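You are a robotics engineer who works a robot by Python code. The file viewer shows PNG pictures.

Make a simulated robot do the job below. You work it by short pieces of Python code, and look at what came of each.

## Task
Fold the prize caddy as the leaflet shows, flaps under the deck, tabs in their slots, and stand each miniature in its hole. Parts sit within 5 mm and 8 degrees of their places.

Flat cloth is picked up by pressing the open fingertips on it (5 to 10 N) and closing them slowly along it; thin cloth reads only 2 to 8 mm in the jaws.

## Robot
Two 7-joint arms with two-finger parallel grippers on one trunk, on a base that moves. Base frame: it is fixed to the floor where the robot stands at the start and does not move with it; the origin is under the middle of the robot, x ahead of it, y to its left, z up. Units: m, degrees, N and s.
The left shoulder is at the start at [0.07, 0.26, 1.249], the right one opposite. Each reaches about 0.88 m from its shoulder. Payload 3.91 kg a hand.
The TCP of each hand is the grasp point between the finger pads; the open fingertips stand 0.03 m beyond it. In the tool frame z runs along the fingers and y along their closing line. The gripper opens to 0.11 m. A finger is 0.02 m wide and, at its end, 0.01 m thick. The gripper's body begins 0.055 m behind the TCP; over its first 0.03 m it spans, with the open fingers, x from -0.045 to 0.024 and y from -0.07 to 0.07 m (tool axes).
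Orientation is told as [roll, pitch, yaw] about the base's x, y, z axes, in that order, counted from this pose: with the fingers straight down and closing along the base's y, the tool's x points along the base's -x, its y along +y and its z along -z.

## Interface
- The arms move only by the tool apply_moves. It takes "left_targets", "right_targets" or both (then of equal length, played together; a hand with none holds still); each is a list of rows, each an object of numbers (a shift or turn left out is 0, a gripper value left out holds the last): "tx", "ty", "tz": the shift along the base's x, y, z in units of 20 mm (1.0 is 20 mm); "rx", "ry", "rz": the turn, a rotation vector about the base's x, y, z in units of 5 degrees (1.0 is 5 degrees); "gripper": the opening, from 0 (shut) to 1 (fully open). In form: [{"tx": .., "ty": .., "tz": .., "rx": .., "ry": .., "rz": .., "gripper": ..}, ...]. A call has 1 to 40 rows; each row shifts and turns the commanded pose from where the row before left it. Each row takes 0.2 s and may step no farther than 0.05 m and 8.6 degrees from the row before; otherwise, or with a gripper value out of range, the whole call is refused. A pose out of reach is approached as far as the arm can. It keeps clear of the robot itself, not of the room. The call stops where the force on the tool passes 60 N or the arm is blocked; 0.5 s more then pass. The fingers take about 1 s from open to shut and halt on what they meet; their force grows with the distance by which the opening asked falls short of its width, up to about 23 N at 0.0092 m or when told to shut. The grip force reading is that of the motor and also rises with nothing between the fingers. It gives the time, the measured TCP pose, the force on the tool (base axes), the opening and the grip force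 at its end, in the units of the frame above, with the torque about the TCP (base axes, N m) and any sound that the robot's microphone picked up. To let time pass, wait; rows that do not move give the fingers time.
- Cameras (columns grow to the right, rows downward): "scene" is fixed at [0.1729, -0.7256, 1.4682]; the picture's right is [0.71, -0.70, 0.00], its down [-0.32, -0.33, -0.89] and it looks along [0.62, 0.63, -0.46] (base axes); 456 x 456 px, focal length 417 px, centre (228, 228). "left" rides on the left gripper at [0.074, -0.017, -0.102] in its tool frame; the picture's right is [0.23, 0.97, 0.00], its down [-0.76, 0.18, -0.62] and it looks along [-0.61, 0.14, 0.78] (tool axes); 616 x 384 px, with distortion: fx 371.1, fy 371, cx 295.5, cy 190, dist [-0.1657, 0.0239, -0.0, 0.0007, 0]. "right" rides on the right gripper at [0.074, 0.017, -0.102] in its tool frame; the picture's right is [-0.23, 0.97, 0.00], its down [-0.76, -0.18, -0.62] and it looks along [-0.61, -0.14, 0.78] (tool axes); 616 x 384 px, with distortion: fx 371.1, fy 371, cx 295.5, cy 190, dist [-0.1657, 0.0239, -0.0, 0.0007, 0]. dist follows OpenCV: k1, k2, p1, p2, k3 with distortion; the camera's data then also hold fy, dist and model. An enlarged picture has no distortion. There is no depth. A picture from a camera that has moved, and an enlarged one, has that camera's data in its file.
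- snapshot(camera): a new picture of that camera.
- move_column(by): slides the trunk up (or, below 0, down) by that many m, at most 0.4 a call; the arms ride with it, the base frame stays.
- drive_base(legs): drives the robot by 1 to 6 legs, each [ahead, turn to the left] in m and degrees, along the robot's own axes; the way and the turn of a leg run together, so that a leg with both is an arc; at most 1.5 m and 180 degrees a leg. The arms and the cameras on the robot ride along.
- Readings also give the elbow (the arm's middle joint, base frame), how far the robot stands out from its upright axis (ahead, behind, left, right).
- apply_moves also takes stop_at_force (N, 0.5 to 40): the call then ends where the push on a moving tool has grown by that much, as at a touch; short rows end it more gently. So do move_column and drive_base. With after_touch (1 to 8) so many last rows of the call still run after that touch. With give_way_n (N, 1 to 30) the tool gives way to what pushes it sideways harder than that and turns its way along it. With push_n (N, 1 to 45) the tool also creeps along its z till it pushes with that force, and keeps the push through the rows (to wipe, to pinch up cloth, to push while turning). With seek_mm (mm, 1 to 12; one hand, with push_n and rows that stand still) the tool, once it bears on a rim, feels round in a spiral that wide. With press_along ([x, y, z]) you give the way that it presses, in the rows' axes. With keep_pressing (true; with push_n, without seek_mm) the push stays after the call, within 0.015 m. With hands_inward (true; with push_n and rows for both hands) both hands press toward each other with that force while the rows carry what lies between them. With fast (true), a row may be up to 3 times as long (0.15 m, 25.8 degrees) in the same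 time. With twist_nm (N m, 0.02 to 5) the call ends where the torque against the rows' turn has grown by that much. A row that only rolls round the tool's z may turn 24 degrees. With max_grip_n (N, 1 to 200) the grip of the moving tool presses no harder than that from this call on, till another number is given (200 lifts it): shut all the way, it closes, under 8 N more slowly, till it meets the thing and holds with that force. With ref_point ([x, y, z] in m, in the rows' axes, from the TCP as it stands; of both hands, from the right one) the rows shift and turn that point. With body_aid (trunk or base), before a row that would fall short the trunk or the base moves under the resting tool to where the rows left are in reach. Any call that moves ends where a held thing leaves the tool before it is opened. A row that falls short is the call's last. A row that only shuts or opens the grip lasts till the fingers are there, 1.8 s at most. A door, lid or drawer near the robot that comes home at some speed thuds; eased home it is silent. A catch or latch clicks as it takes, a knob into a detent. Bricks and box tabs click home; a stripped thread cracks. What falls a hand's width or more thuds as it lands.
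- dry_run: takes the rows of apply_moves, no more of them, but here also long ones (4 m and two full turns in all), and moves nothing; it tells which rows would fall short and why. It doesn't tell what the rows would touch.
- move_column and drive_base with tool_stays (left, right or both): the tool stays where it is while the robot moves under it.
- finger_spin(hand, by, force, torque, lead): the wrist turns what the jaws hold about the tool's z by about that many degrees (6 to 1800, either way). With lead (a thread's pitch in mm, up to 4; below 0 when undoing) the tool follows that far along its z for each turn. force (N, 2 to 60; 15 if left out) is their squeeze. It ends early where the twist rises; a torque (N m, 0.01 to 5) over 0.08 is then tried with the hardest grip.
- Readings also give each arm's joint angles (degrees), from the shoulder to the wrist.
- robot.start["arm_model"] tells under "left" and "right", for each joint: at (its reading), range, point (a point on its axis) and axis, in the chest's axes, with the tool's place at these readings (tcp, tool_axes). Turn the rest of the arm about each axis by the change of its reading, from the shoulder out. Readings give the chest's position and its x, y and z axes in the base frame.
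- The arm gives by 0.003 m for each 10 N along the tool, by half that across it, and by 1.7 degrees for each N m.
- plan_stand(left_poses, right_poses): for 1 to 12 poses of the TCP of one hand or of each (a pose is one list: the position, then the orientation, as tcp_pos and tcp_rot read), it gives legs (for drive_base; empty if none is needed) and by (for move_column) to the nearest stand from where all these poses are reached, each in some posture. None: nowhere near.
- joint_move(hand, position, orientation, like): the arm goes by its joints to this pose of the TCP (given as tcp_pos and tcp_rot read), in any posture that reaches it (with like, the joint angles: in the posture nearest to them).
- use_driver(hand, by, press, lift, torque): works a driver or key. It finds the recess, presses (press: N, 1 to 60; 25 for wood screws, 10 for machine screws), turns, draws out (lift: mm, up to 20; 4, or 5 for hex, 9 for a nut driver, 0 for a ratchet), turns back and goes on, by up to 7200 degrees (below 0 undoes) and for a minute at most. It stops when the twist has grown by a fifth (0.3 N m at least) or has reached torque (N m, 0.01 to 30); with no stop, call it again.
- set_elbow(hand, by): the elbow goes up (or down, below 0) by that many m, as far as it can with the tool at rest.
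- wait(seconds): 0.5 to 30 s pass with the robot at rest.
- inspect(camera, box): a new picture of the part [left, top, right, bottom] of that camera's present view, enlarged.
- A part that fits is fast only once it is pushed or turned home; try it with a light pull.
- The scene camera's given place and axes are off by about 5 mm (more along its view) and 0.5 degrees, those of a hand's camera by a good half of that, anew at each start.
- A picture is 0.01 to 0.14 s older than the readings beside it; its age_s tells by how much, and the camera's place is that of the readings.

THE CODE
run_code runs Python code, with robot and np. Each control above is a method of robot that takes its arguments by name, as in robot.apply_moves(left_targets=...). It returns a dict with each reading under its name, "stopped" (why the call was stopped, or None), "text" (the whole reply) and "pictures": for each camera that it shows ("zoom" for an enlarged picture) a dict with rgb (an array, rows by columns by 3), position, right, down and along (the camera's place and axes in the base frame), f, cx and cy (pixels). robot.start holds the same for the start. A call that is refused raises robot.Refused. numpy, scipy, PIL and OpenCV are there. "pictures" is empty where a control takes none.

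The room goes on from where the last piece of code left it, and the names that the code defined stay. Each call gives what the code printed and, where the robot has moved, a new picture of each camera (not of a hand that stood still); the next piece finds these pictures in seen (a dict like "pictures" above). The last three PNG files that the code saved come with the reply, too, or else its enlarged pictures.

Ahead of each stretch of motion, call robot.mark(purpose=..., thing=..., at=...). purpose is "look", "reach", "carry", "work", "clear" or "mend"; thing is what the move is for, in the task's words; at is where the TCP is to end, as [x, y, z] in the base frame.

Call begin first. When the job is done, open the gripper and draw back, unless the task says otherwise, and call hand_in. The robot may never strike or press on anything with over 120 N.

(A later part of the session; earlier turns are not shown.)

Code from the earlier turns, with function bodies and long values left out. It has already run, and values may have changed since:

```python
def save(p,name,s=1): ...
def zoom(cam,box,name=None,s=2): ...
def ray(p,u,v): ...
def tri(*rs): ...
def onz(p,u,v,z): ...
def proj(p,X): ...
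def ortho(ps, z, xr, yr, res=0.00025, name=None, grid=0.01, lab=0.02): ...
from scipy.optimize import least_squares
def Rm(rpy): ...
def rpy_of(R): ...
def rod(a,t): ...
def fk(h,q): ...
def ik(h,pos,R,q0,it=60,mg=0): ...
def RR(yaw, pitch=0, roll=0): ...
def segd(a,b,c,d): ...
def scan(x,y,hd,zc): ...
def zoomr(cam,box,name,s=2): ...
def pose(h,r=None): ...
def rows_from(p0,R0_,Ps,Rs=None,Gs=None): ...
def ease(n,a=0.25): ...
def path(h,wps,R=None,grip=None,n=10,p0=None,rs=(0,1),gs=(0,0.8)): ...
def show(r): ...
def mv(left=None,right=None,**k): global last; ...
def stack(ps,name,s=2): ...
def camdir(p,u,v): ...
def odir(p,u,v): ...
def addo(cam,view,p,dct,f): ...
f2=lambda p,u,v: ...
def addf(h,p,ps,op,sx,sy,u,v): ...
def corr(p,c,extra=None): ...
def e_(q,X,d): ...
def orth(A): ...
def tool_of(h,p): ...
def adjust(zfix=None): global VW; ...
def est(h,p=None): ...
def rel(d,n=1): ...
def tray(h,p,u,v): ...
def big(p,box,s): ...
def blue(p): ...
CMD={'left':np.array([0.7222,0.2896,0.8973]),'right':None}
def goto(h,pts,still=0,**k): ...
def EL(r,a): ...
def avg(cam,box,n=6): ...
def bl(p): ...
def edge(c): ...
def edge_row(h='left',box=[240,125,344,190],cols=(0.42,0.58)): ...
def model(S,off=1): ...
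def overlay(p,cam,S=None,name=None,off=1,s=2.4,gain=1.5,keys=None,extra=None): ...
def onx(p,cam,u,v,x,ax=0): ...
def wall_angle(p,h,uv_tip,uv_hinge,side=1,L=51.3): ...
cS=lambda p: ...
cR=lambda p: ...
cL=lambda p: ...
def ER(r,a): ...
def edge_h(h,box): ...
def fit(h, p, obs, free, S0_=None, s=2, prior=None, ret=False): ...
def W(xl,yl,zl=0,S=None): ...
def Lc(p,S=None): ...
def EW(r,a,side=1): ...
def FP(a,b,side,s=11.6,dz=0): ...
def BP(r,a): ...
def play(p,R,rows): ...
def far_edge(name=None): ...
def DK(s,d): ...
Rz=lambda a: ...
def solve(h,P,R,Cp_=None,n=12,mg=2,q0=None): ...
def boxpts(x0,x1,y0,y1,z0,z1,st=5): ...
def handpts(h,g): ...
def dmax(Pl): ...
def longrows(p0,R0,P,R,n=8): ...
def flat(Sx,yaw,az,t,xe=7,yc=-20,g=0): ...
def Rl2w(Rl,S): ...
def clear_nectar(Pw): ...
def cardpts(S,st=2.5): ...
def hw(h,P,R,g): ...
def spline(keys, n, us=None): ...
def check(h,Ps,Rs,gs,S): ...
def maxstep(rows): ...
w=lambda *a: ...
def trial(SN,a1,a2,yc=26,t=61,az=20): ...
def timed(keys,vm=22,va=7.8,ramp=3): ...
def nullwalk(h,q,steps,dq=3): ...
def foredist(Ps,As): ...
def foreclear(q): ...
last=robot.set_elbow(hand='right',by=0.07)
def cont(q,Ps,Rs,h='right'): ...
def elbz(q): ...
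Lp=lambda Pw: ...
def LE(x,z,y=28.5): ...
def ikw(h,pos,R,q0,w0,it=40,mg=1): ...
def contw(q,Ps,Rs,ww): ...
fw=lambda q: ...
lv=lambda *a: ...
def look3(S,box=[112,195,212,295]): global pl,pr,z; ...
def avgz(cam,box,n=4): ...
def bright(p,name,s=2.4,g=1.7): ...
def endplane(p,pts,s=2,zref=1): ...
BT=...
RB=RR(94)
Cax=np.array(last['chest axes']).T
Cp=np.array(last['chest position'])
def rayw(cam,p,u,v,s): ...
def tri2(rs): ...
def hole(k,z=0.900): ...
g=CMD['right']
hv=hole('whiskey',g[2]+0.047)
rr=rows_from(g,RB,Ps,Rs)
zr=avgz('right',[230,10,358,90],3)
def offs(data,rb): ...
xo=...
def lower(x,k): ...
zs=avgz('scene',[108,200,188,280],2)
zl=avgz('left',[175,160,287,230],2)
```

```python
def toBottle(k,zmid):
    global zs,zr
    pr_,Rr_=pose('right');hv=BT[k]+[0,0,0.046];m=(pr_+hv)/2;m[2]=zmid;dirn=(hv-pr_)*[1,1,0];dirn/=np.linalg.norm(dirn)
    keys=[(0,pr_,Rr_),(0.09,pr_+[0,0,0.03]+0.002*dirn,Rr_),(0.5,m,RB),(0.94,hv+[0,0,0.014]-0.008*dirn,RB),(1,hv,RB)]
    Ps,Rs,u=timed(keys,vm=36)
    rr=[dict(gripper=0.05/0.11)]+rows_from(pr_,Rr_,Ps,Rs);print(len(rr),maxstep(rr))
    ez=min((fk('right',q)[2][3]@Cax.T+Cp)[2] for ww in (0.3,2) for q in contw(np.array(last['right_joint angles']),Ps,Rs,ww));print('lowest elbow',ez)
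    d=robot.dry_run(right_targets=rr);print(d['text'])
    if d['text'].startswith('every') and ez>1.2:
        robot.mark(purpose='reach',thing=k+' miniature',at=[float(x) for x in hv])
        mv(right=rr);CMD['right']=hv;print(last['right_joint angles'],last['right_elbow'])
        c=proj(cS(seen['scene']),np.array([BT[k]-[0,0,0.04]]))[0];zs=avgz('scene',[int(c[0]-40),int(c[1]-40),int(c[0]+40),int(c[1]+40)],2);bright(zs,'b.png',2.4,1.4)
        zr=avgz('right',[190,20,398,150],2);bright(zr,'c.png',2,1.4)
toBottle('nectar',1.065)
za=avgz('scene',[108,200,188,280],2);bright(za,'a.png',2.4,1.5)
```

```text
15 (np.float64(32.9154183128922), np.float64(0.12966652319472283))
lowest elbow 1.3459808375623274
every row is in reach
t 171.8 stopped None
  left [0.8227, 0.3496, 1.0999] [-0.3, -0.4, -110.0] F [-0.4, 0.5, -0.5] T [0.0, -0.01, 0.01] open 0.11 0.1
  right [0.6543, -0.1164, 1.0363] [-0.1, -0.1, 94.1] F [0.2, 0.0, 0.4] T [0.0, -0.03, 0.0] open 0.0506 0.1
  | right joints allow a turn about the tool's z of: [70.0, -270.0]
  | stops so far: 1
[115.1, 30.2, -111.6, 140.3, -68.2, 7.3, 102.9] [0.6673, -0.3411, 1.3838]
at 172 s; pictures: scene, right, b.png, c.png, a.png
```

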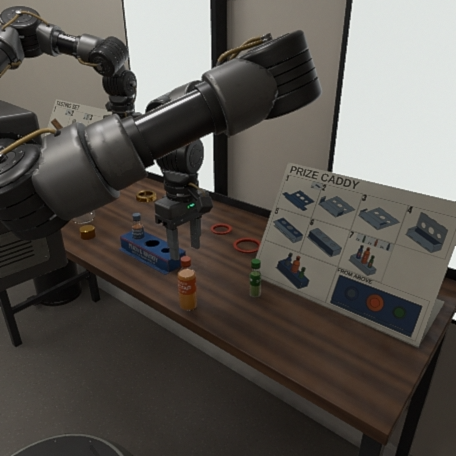

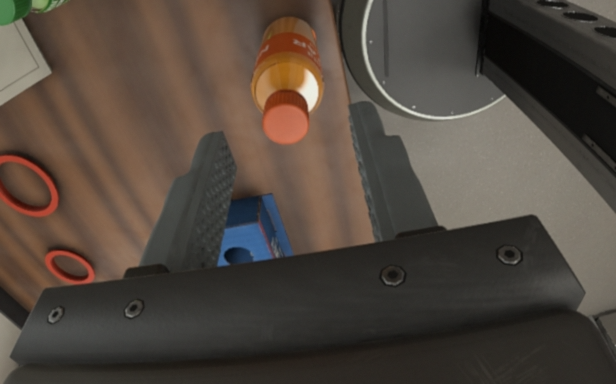

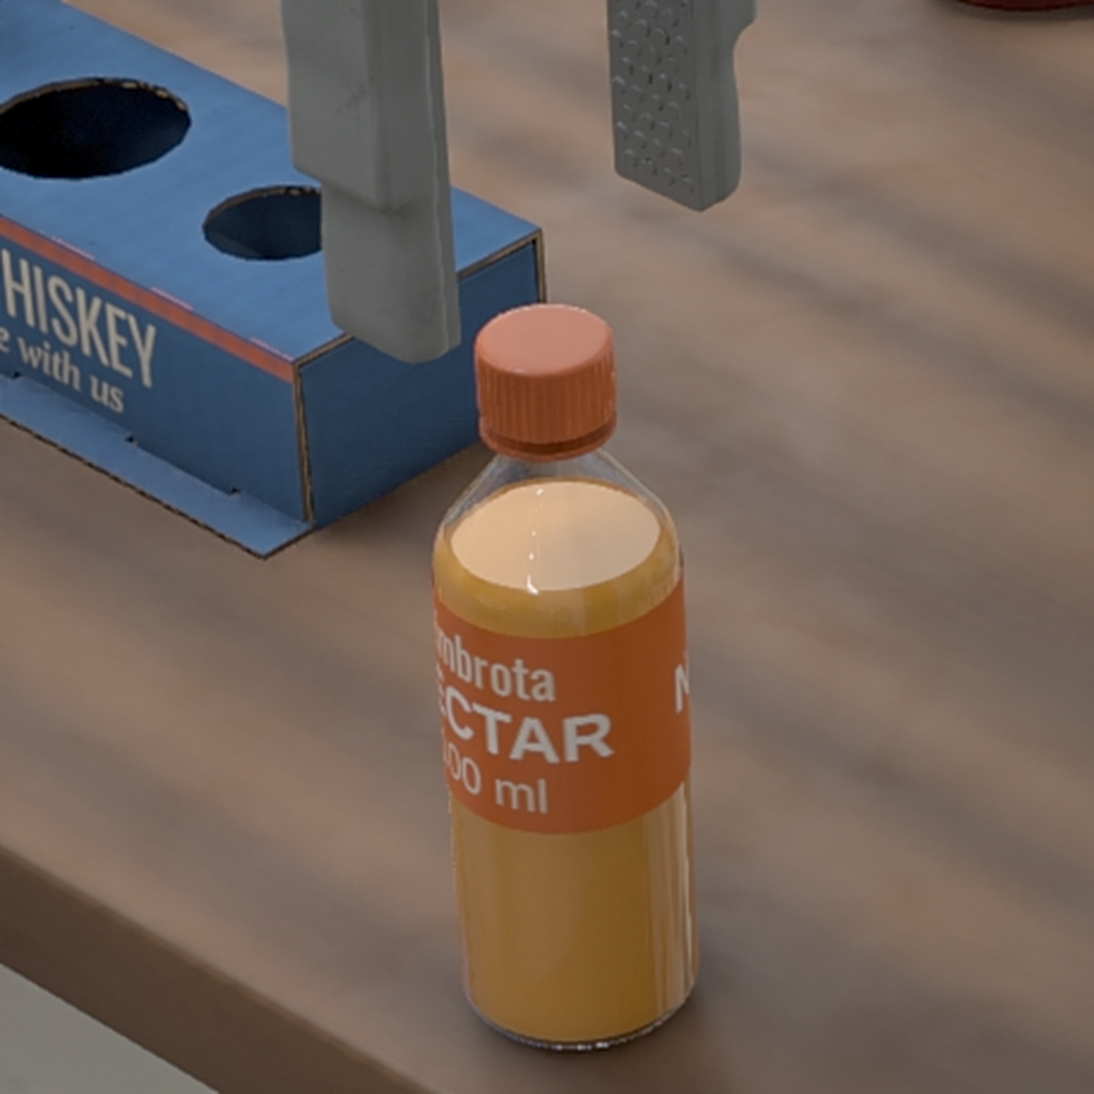

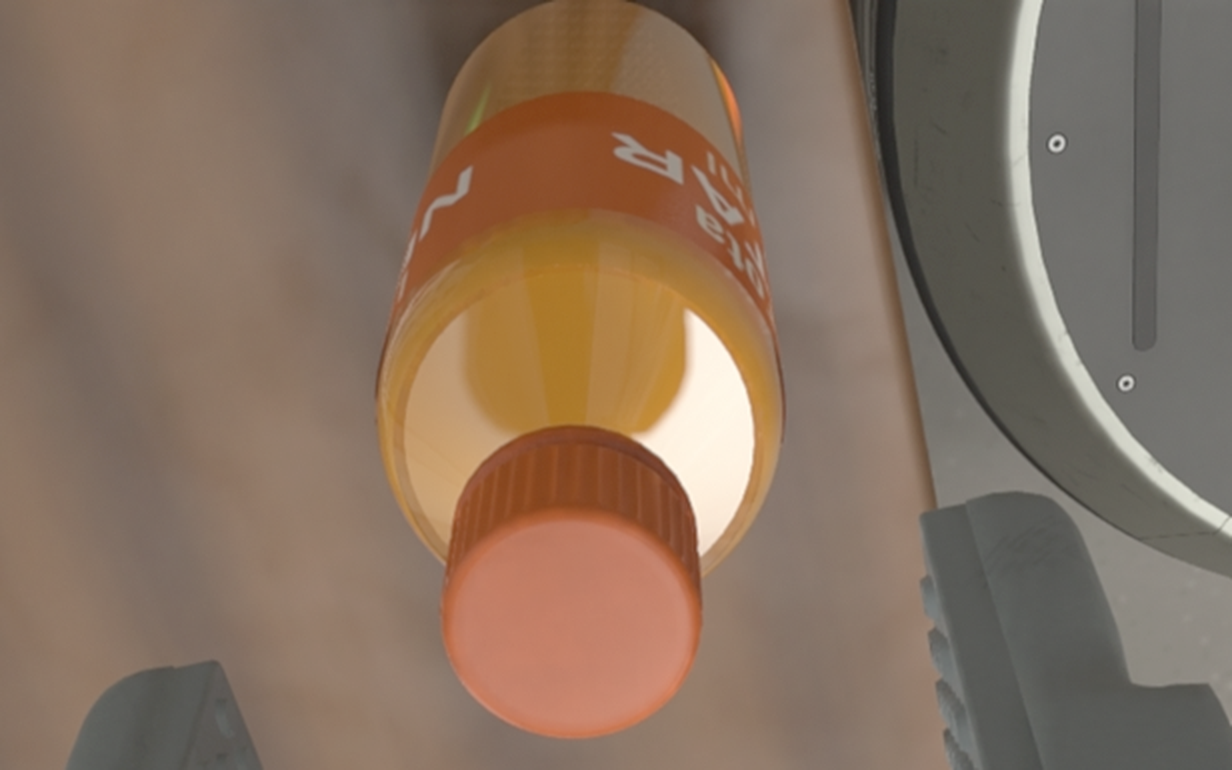

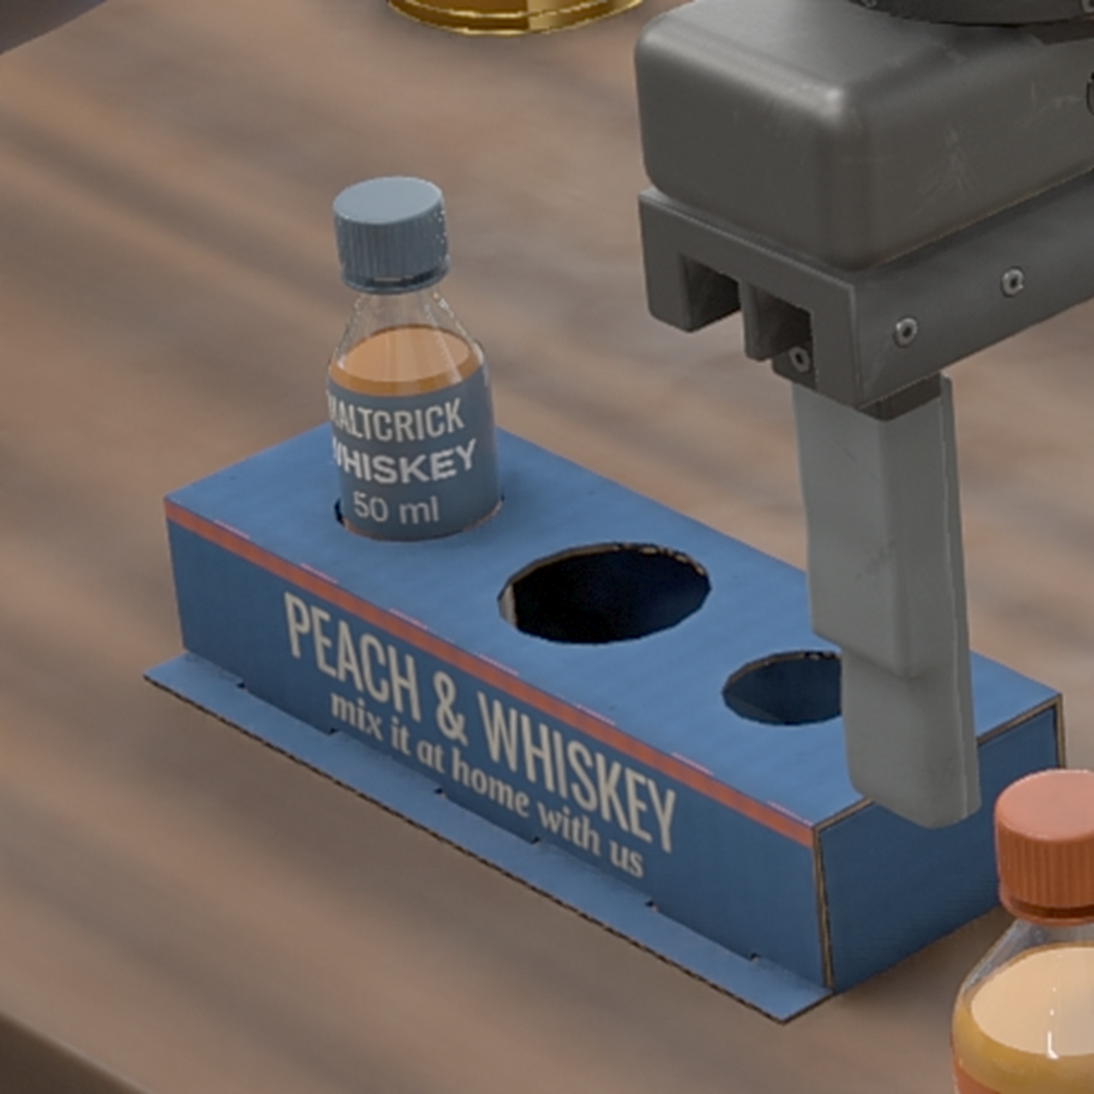

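```python
def grasp(k,uvr,uvs):
    global g
    X,e=tri2([rayw('right',zr,*uvr,2),rayw('scene',zs,*uvs,2.4)])
    o,d=rayw('right',zr,*uvr,2);X=o+d*((X-o)@d)      # keep to the hand camera's ray
    t,R=tool_of('right',zr);print(X,e,'in tool',R.T@(X-t)*1000)
    assert np.linalg.norm(X-BT[k])<0.006
    BT[k]=X;pr_,Rr_=pose('right');g=X+[0,0,0.0155]
    Ps,Rs=spline([(0,t,Rr_),(0.5,g+[0,0,0.014],Rr_),(1,g,Rr_)],4)
    rr=rows_from(t,Rr_,Ps,None,[None,0.04,0.034,None])+[dict(gripper=0.0)]
    d=robot.dry_run(right_targets=rr);print(d['text']);assert d['text'].startswith('every')
    robot.mark(purpose='reach',thing=k+' miniature',at=[float(x) for x in g])
    mv(right=rr,max_grip_n=22);CMD['right']=g
o,d=rayw('scene',za,388,200,2.4);h=hole('whiskey');print('whiskey cap z',(o+d*((h-o)[:2]@d[:2])/(d[:2]@d[:2])),h)
grasp('nectar',(572,623),(544,341))
zr2=avgz('right',[190,30,398,190],1);bright(zr2,'c.png',2,1.4)
```

```text
whiskey cap z [0.7285 0.1863 0.9693] [0.728  0.1867 0.9   ]
[ 0.6575 -0.1134  0.9876] [np.float64(0.37), np.float64(0.37)] in tool [-2.1397 -2.3726 47.1348]
every row is in reach
t 173.7 stopped None
  left [0.8224, 0.3497, 1.0998] [-0.3, -0.4, -110.0] F [0.3, -0.1, -0.3] T [0.0, 0.02, -0.02] open 0.11 0.1
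  right [0.657, -0.1148, 1.0039] [0.0, 0.0, 94.1] F [-0.7, 0.9, 0.2] T [0.0, 0.05, 0.03] open 0.0208 22.7
  | right joints allow a turn about the tool's z of: [70.0, -270.0]
  | stops so far: 1
at 174 s; pictures: scene, right, c.png
```

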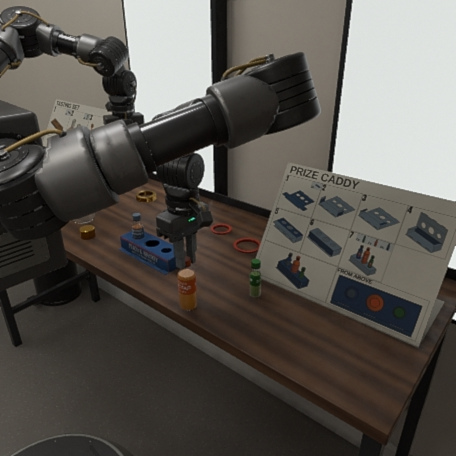

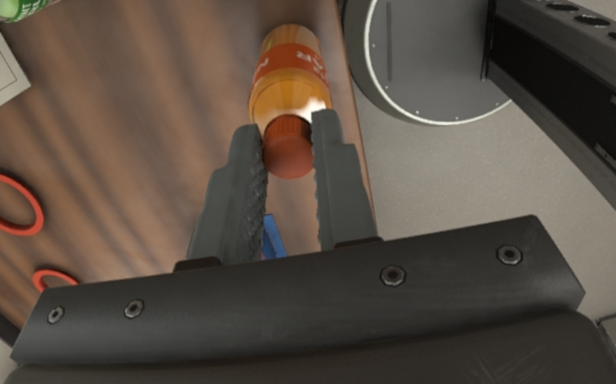

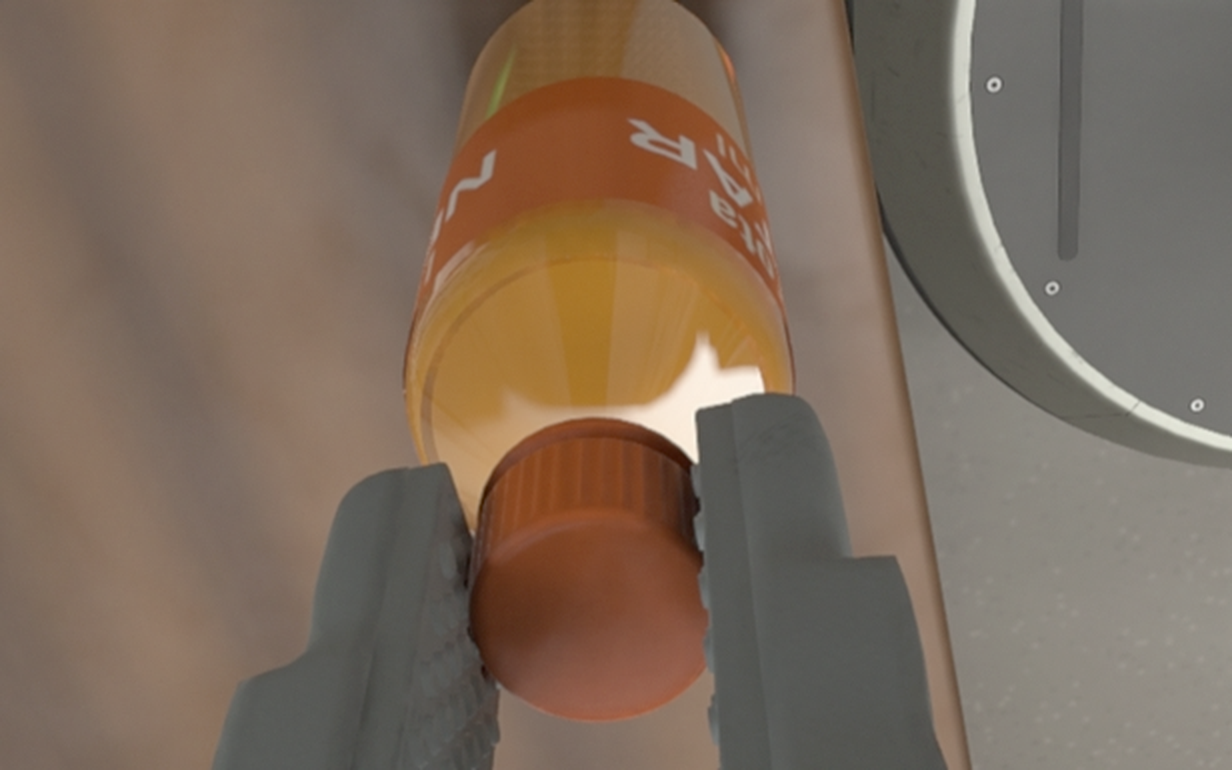

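```python
def carry(k):
    global zs,zr,zl
    pr_,Rr_=pose('right');g=CMD['right'];hv=hole(k,g[2]+0.047)+[0.0004,0,0];m=(g+hv)/2;m[2]=g[2]+0.075;dirn=(hv-g)*[1,1,0];dirn/=np.linalg.norm(dirn)
    keys=[(0,g,RB),(0.09,g+[0,0,0.028]+0.001*dirn,RB),(0.5,m,RB),(0.95,hv+[0,0,0.012]-0.005*dirn,RB),(1,hv,RB)]
    Ps,Rs,u=timed(keys,vm=30,ramp=4);rr=rows_from(g,RB,Ps,Rs);print(len(rr),maxstep(rr))
    ez=min((fk('right',q)[2][3]@Cax.T+Cp)[2] for ww in (0.3,2) for q in contw(np.array(last['right_joint angles']),Ps,Rs,ww));print('lowest elbow',ez)
    d=robot.dry_run(right_targets=rr+rel([0,0,-0.045]));print(d['text'])
    if d['text'].startswith('every') and ez>1.2:
        robot.mark(purpose='carry',thing=k+' miniature',at=[float(x) for x in hole(k,g[2]+0.002)])
        mv(right=rr);CMD['right']=hv;print(hv,last['right_joint angles'])
        c=proj(cS(seen['scene']),np.array([hole(k,0.93)]))[0];zs=avgz('scene',[int(c[0]-30),int(c[1]-30),int(c[0]+30),int(c[1]+30)],3);bright(zs,'a.png',2.4,1.5)
        zr=avgz('right',[230,5,358,85],3);bright(zr,'b.png',2,1.5)
        zl=avgz('left',[190,190,302,260],3);bright(zl,'c.png',2,1.5)
carry('nectar')
```

```text
15 (np.float64(27.615804480605767), np.float64(0.0))
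lowest elbow 1.3600025315948736
every row is in reach
t 177.2 stopped None
  left [0.8225, 0.3497, 1.0998] [-0.3, -0.4, -110.0] F [-0.5, 0.4, 0.1] T [0.01, -0.01, -0.01] open 0.11 0.1
  right [0.7315, 0.127, 1.0513] [-0.1, 0.0, 94.1] F [1.0, 0.1, -1.1] T [-0.03, 0.02, 0.02] open 0.0208 22.3
  | right joints allow a turn about the tool's z of: [70.0, -240.0]
  | stops so far: 1
[0.7329 0.1278 1.0501] [112.9, -6.2, -106.9, 98.1, -67.5, 19.7, 100.3]
at 177 s; pictures: scene, right, a.png, b.png, c.png
```

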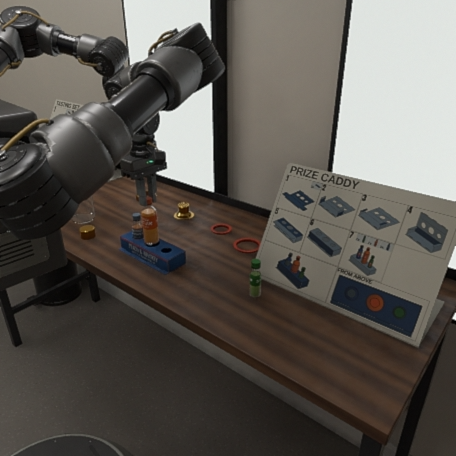

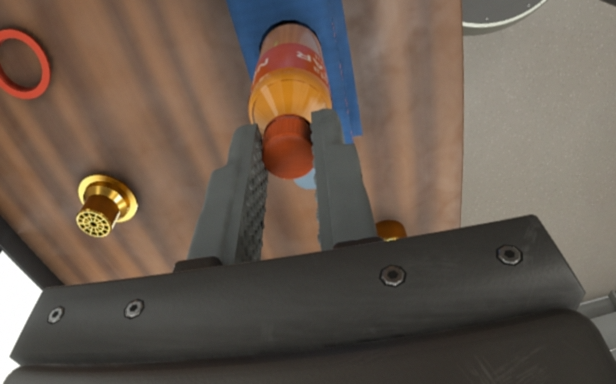

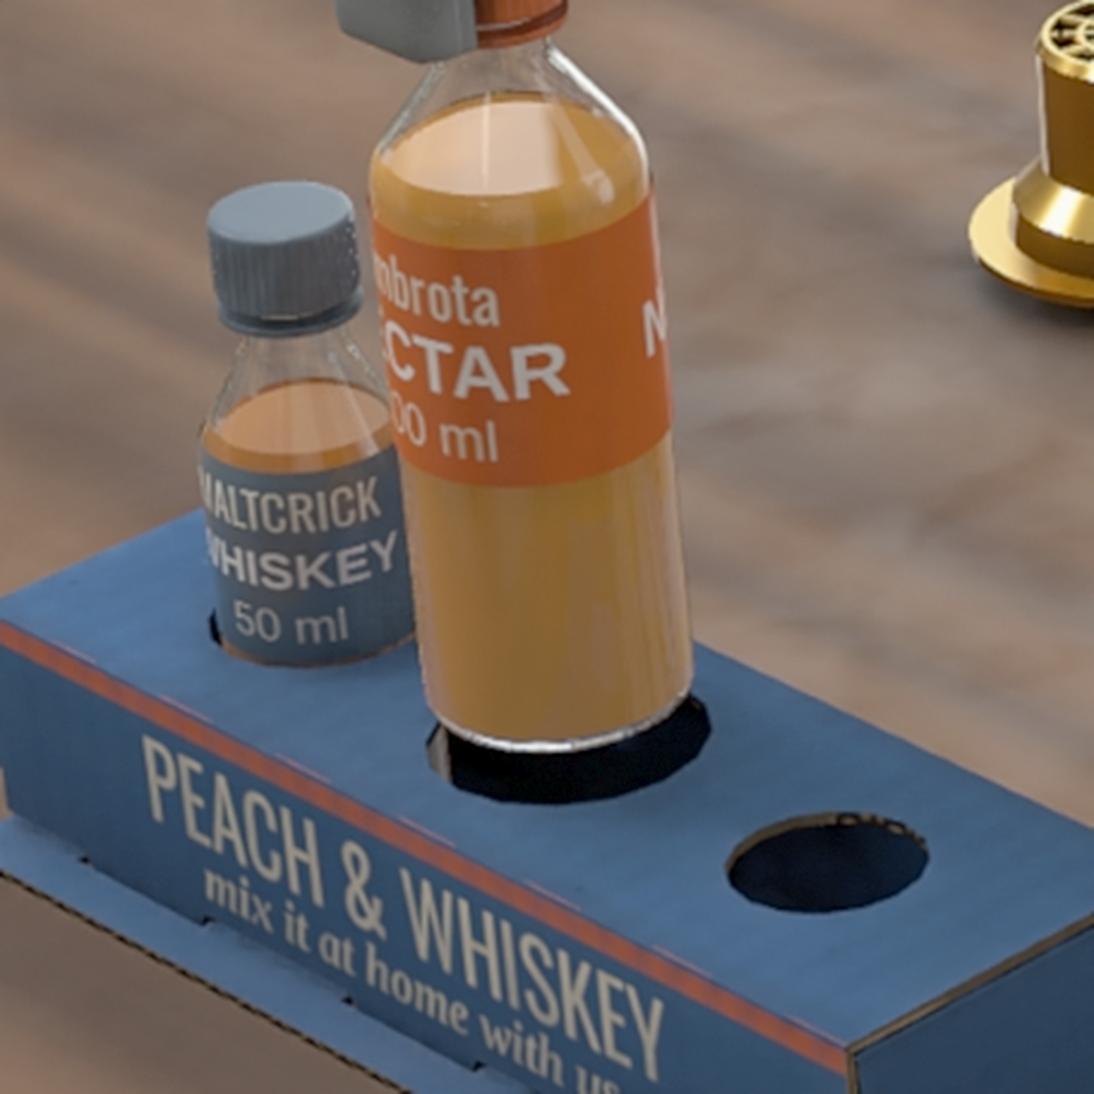

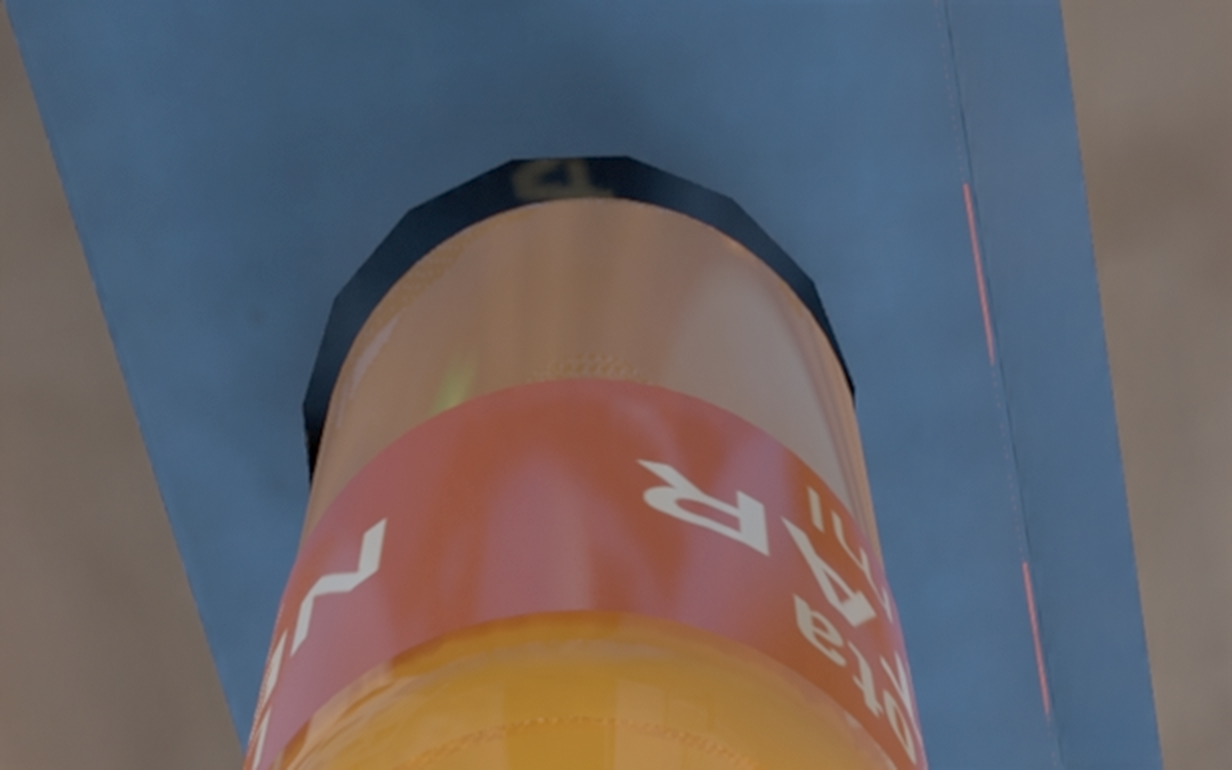

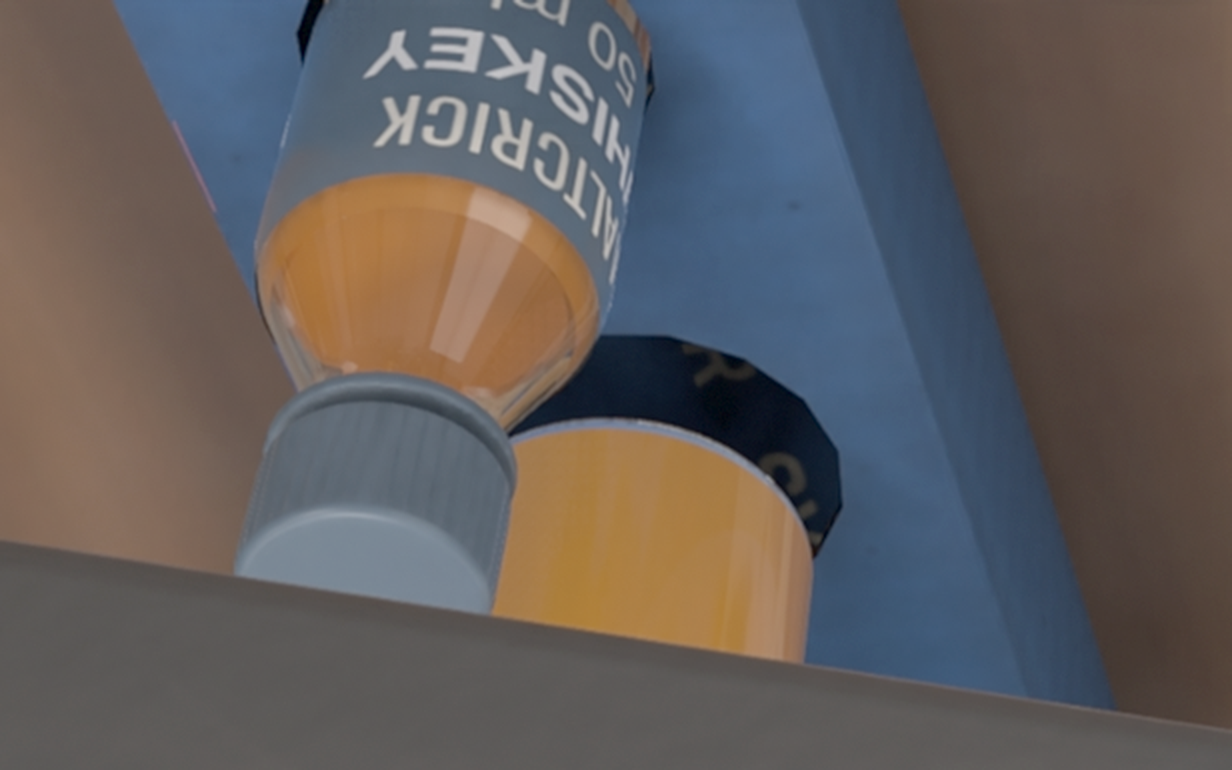

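```python
xo=offs([('right',zr,2,[(303,407),(334,299),(408,211),(511,160),(627,155),(733,198),(814,282),(855,390)],[(335,388),(375,307),(440,242),(510,208),(590,197),(670,210),(745,248),(805,305),(848,385)]),
('left',zl,2,[(668,335),(744,358),(803,398),(838,451),(842,505),(820,549)],[(513,437),(560,422),(610,417),(670,425),(730,448),(780,488),(810,540)]),
('scene',zs,2.4,[(428,767),(480,797),(560,802),(640,792),(690,762),(711,728)],[(426,700),(450,730),(520,751),(600,748),(660,722),(692,685)])],19.8)
if np.hypot(*xo[:2])<3.5:
    xo[2]-=1.2;xo[:2]*=0.85
    lower(xo,'nectar')
    za=avgz('scene',[108,200,188,280],2);bright(za,'a.png',2.4,1.5)
```

```text
bottle-hole dx,dy [-1.09 -1.22] height 9.3 hole r 21.65 rms 0.18 centres [733.2 128.4 731.8 129.9 732.8 128.9]
t 180.5 stopped stopped in row 14 (right hand): the force on the tool changed by as much as was asked; the commanded pose now lies on the row's line, as far along as the tool got
  left [0.8224, 0.3497, 1.0998] [-0.3, -0.4, -110.0] F [0.8, 0.3, -0.1] T [-0.04, -0.02, -0.02] open 0.11 0.0
  right [0.7329, 0.1272, 1.0058] [-0.1, 0.1, 94.1] F [0.5, -0.1, 0.8] T [-0.06, 0.04, -0.01] open 0.0208 23.3
  | right joints allow a turn about the tool's z of: [70.0, -220.0]
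  | stops so far: 1
  | stopped in row 14 (right hand): the force on the tool changed by as much as was asked; the commanded pose now lies on the row's line, as far along as the tool got
[0.7339 0.1289 1.0033]
at 180 s; pictures: scene, right, a.png
```

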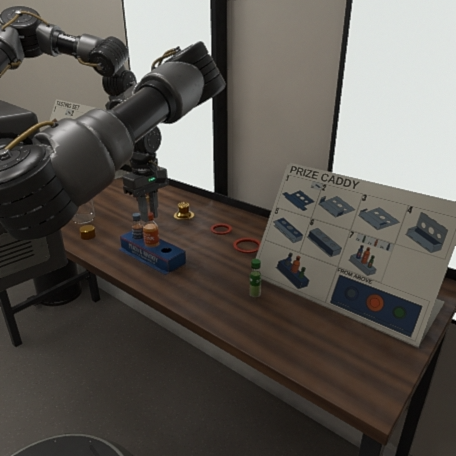

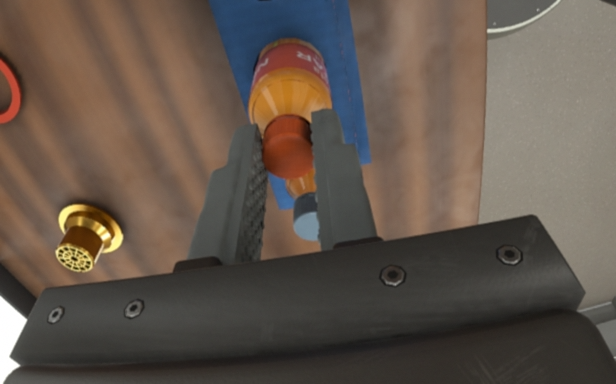

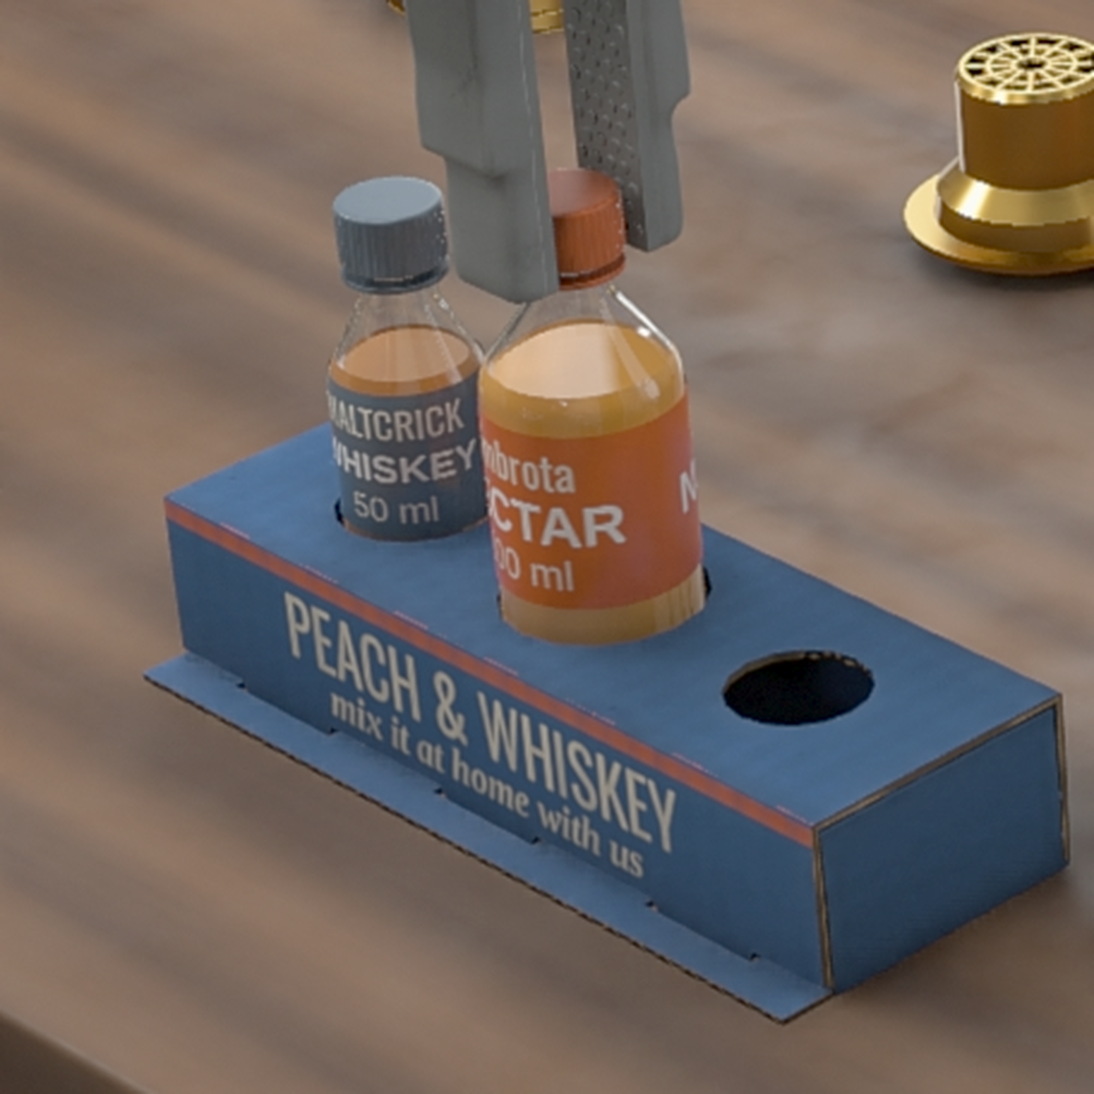

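```python
toBottle('syrup',1.055)
```

```text
15 (np.float64(33.977604835116075), np.float64(0.046672449727381486))
lowest elbow 1.346319539502013
every row is in reach
t 184.1 stopped None
  left [0.8225, 0.3497, 1.0998] [-0.3, -0.4, -110.0] F [0.4, -0.5, -0.5] T [0.02, -0.03, 0.0] open 0.11 0.0
  right [0.7956, -0.1952, 1.0014] [0.0, 0.0, 94.2] F [0.0, 0.4, 0.3] T [-0.01, 0.01, 0.04] open 0.0499 0.1
  | right joints allow a turn about the tool's z of: [110.0, -240.0]
  | stops so far: 1
[111.8, 35.3, -122.9, 107.5, -66.0, 11.1, 64.8] [0.6584, -0.3705, 1.3541]
at 184 s; pictures: scene, right, b.png, c.png
```

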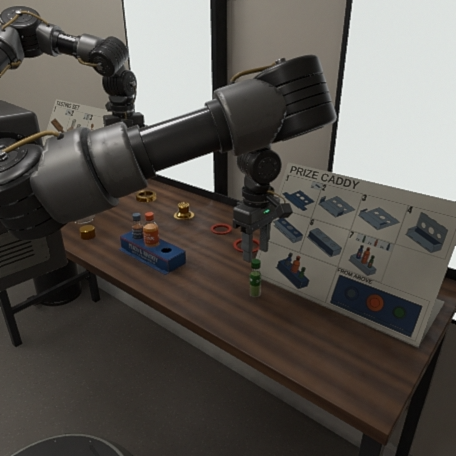

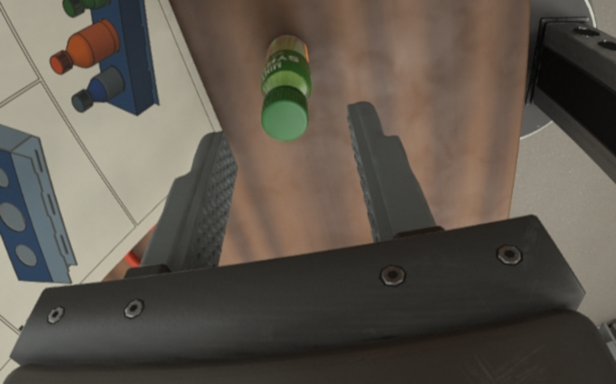

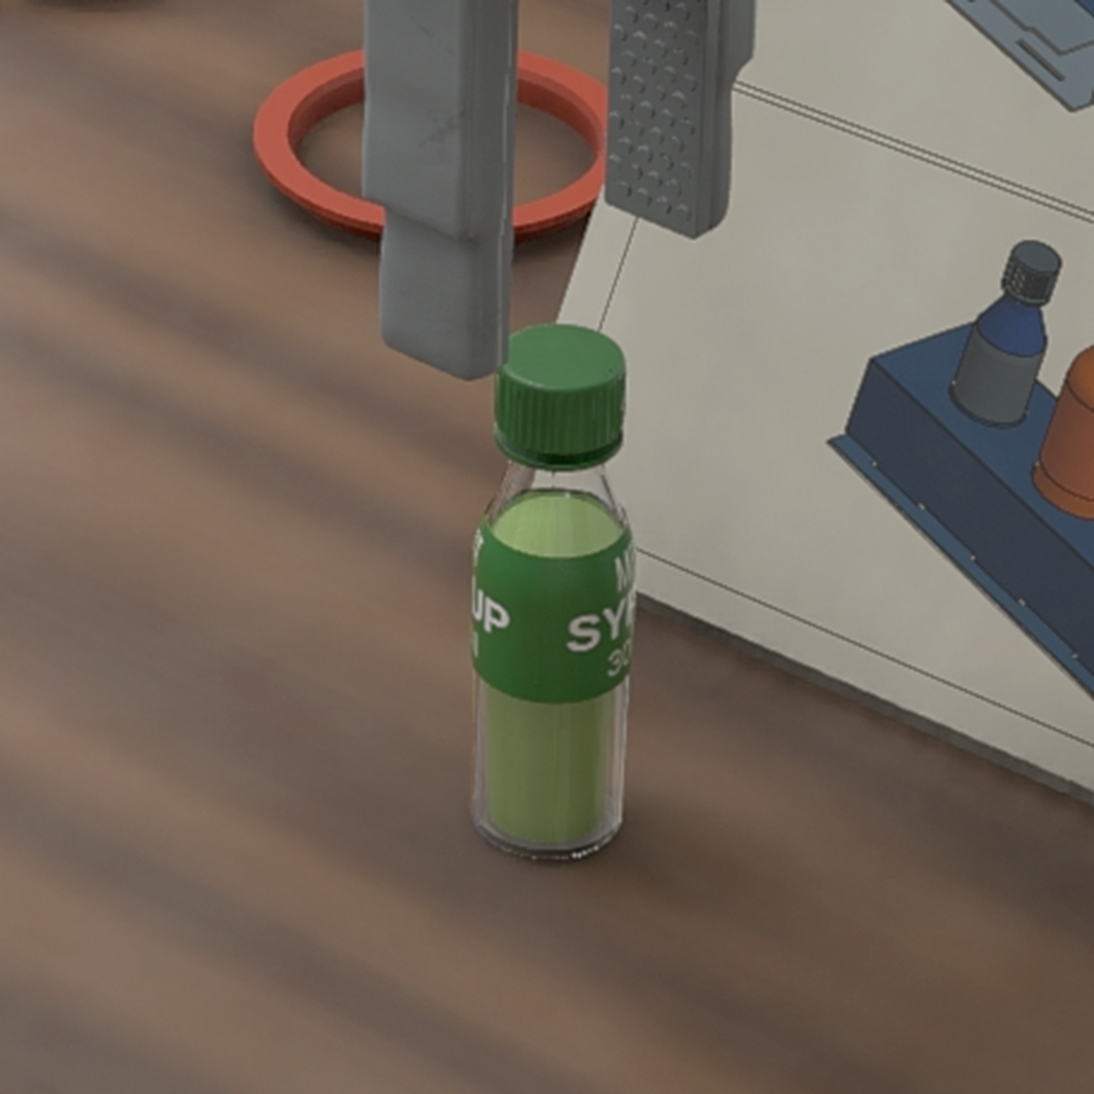

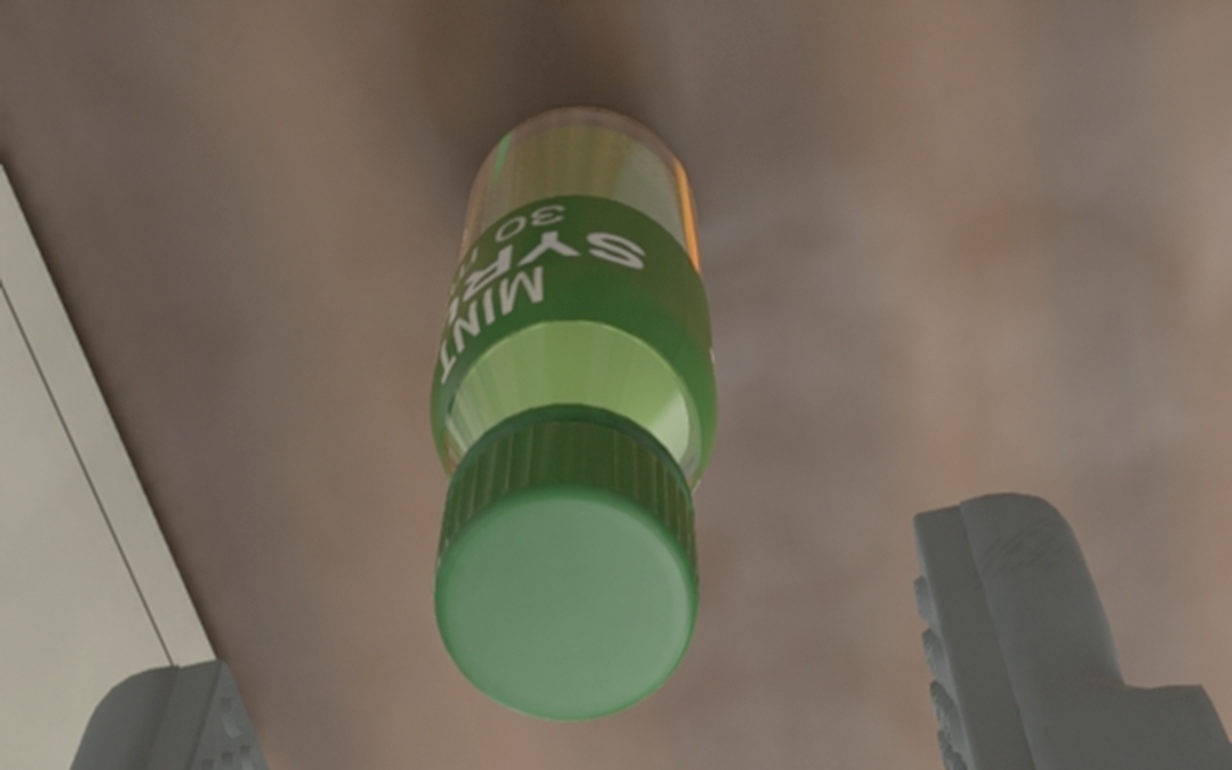

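```python
grasp('syrup',(566,601),(561,357))
if last['stopped'] is None and 0.018<last['right_opening']<0.023:
    carry('syrup')
```

```text
[ 0.7961 -0.195   0.9568] [np.float64(0.26), np.float64(0.26)] in tool [ 0.7904 -2.1244 45.4174]
every row is in reach
t 185.9 stopped None
  left [0.8225, 0.3497, 1.0998] [-0.3, -0.4, -110.0] F [0.4, 0.5, -0.1] T [0.04, -0.02, 0.02] open 0.11 0.1
  right [0.796, -0.196, 0.9714] [0.1, 0.1, 94.2] F [0.2, -0.6, -0.2] T [0.02, 0.01, 0.02] open 0.0205 22.5
  | right joints allow a turn about the tool's z of: [110.0, -240.0]
  | stops so far: 1
15 (np.float64(29.27237683050478), np.float64(0.0))
lowest elbow 1.3421530374980215
every row is in reach
t 189.4 stopped None
  left [0.8224, 0.3498, 1.0997] [-0.3, -0.4, -110.0] F [0.6, 1.0, -0.2] T [-0.04, 0.0, 0.03] open 0.11 0.1
  right [0.7352, 0.0697, 1.0205] [0.0, -0.1, 94.1] F [0.2, 0.8, -0.1] T [-0.03, 0.03, 0.02] open 0.0205 23.3
  | right joints allow a turn about the tool's z of: [70.0, -280.0]
  | stops so far: 1
[0.7374 0.0702 1.0193] [110.2, 1.3, -110.2, 105.4, -65.8, 14.4, 98.9]
at 189 s; pictures: scene, right, a.png, b.png, c.png
```

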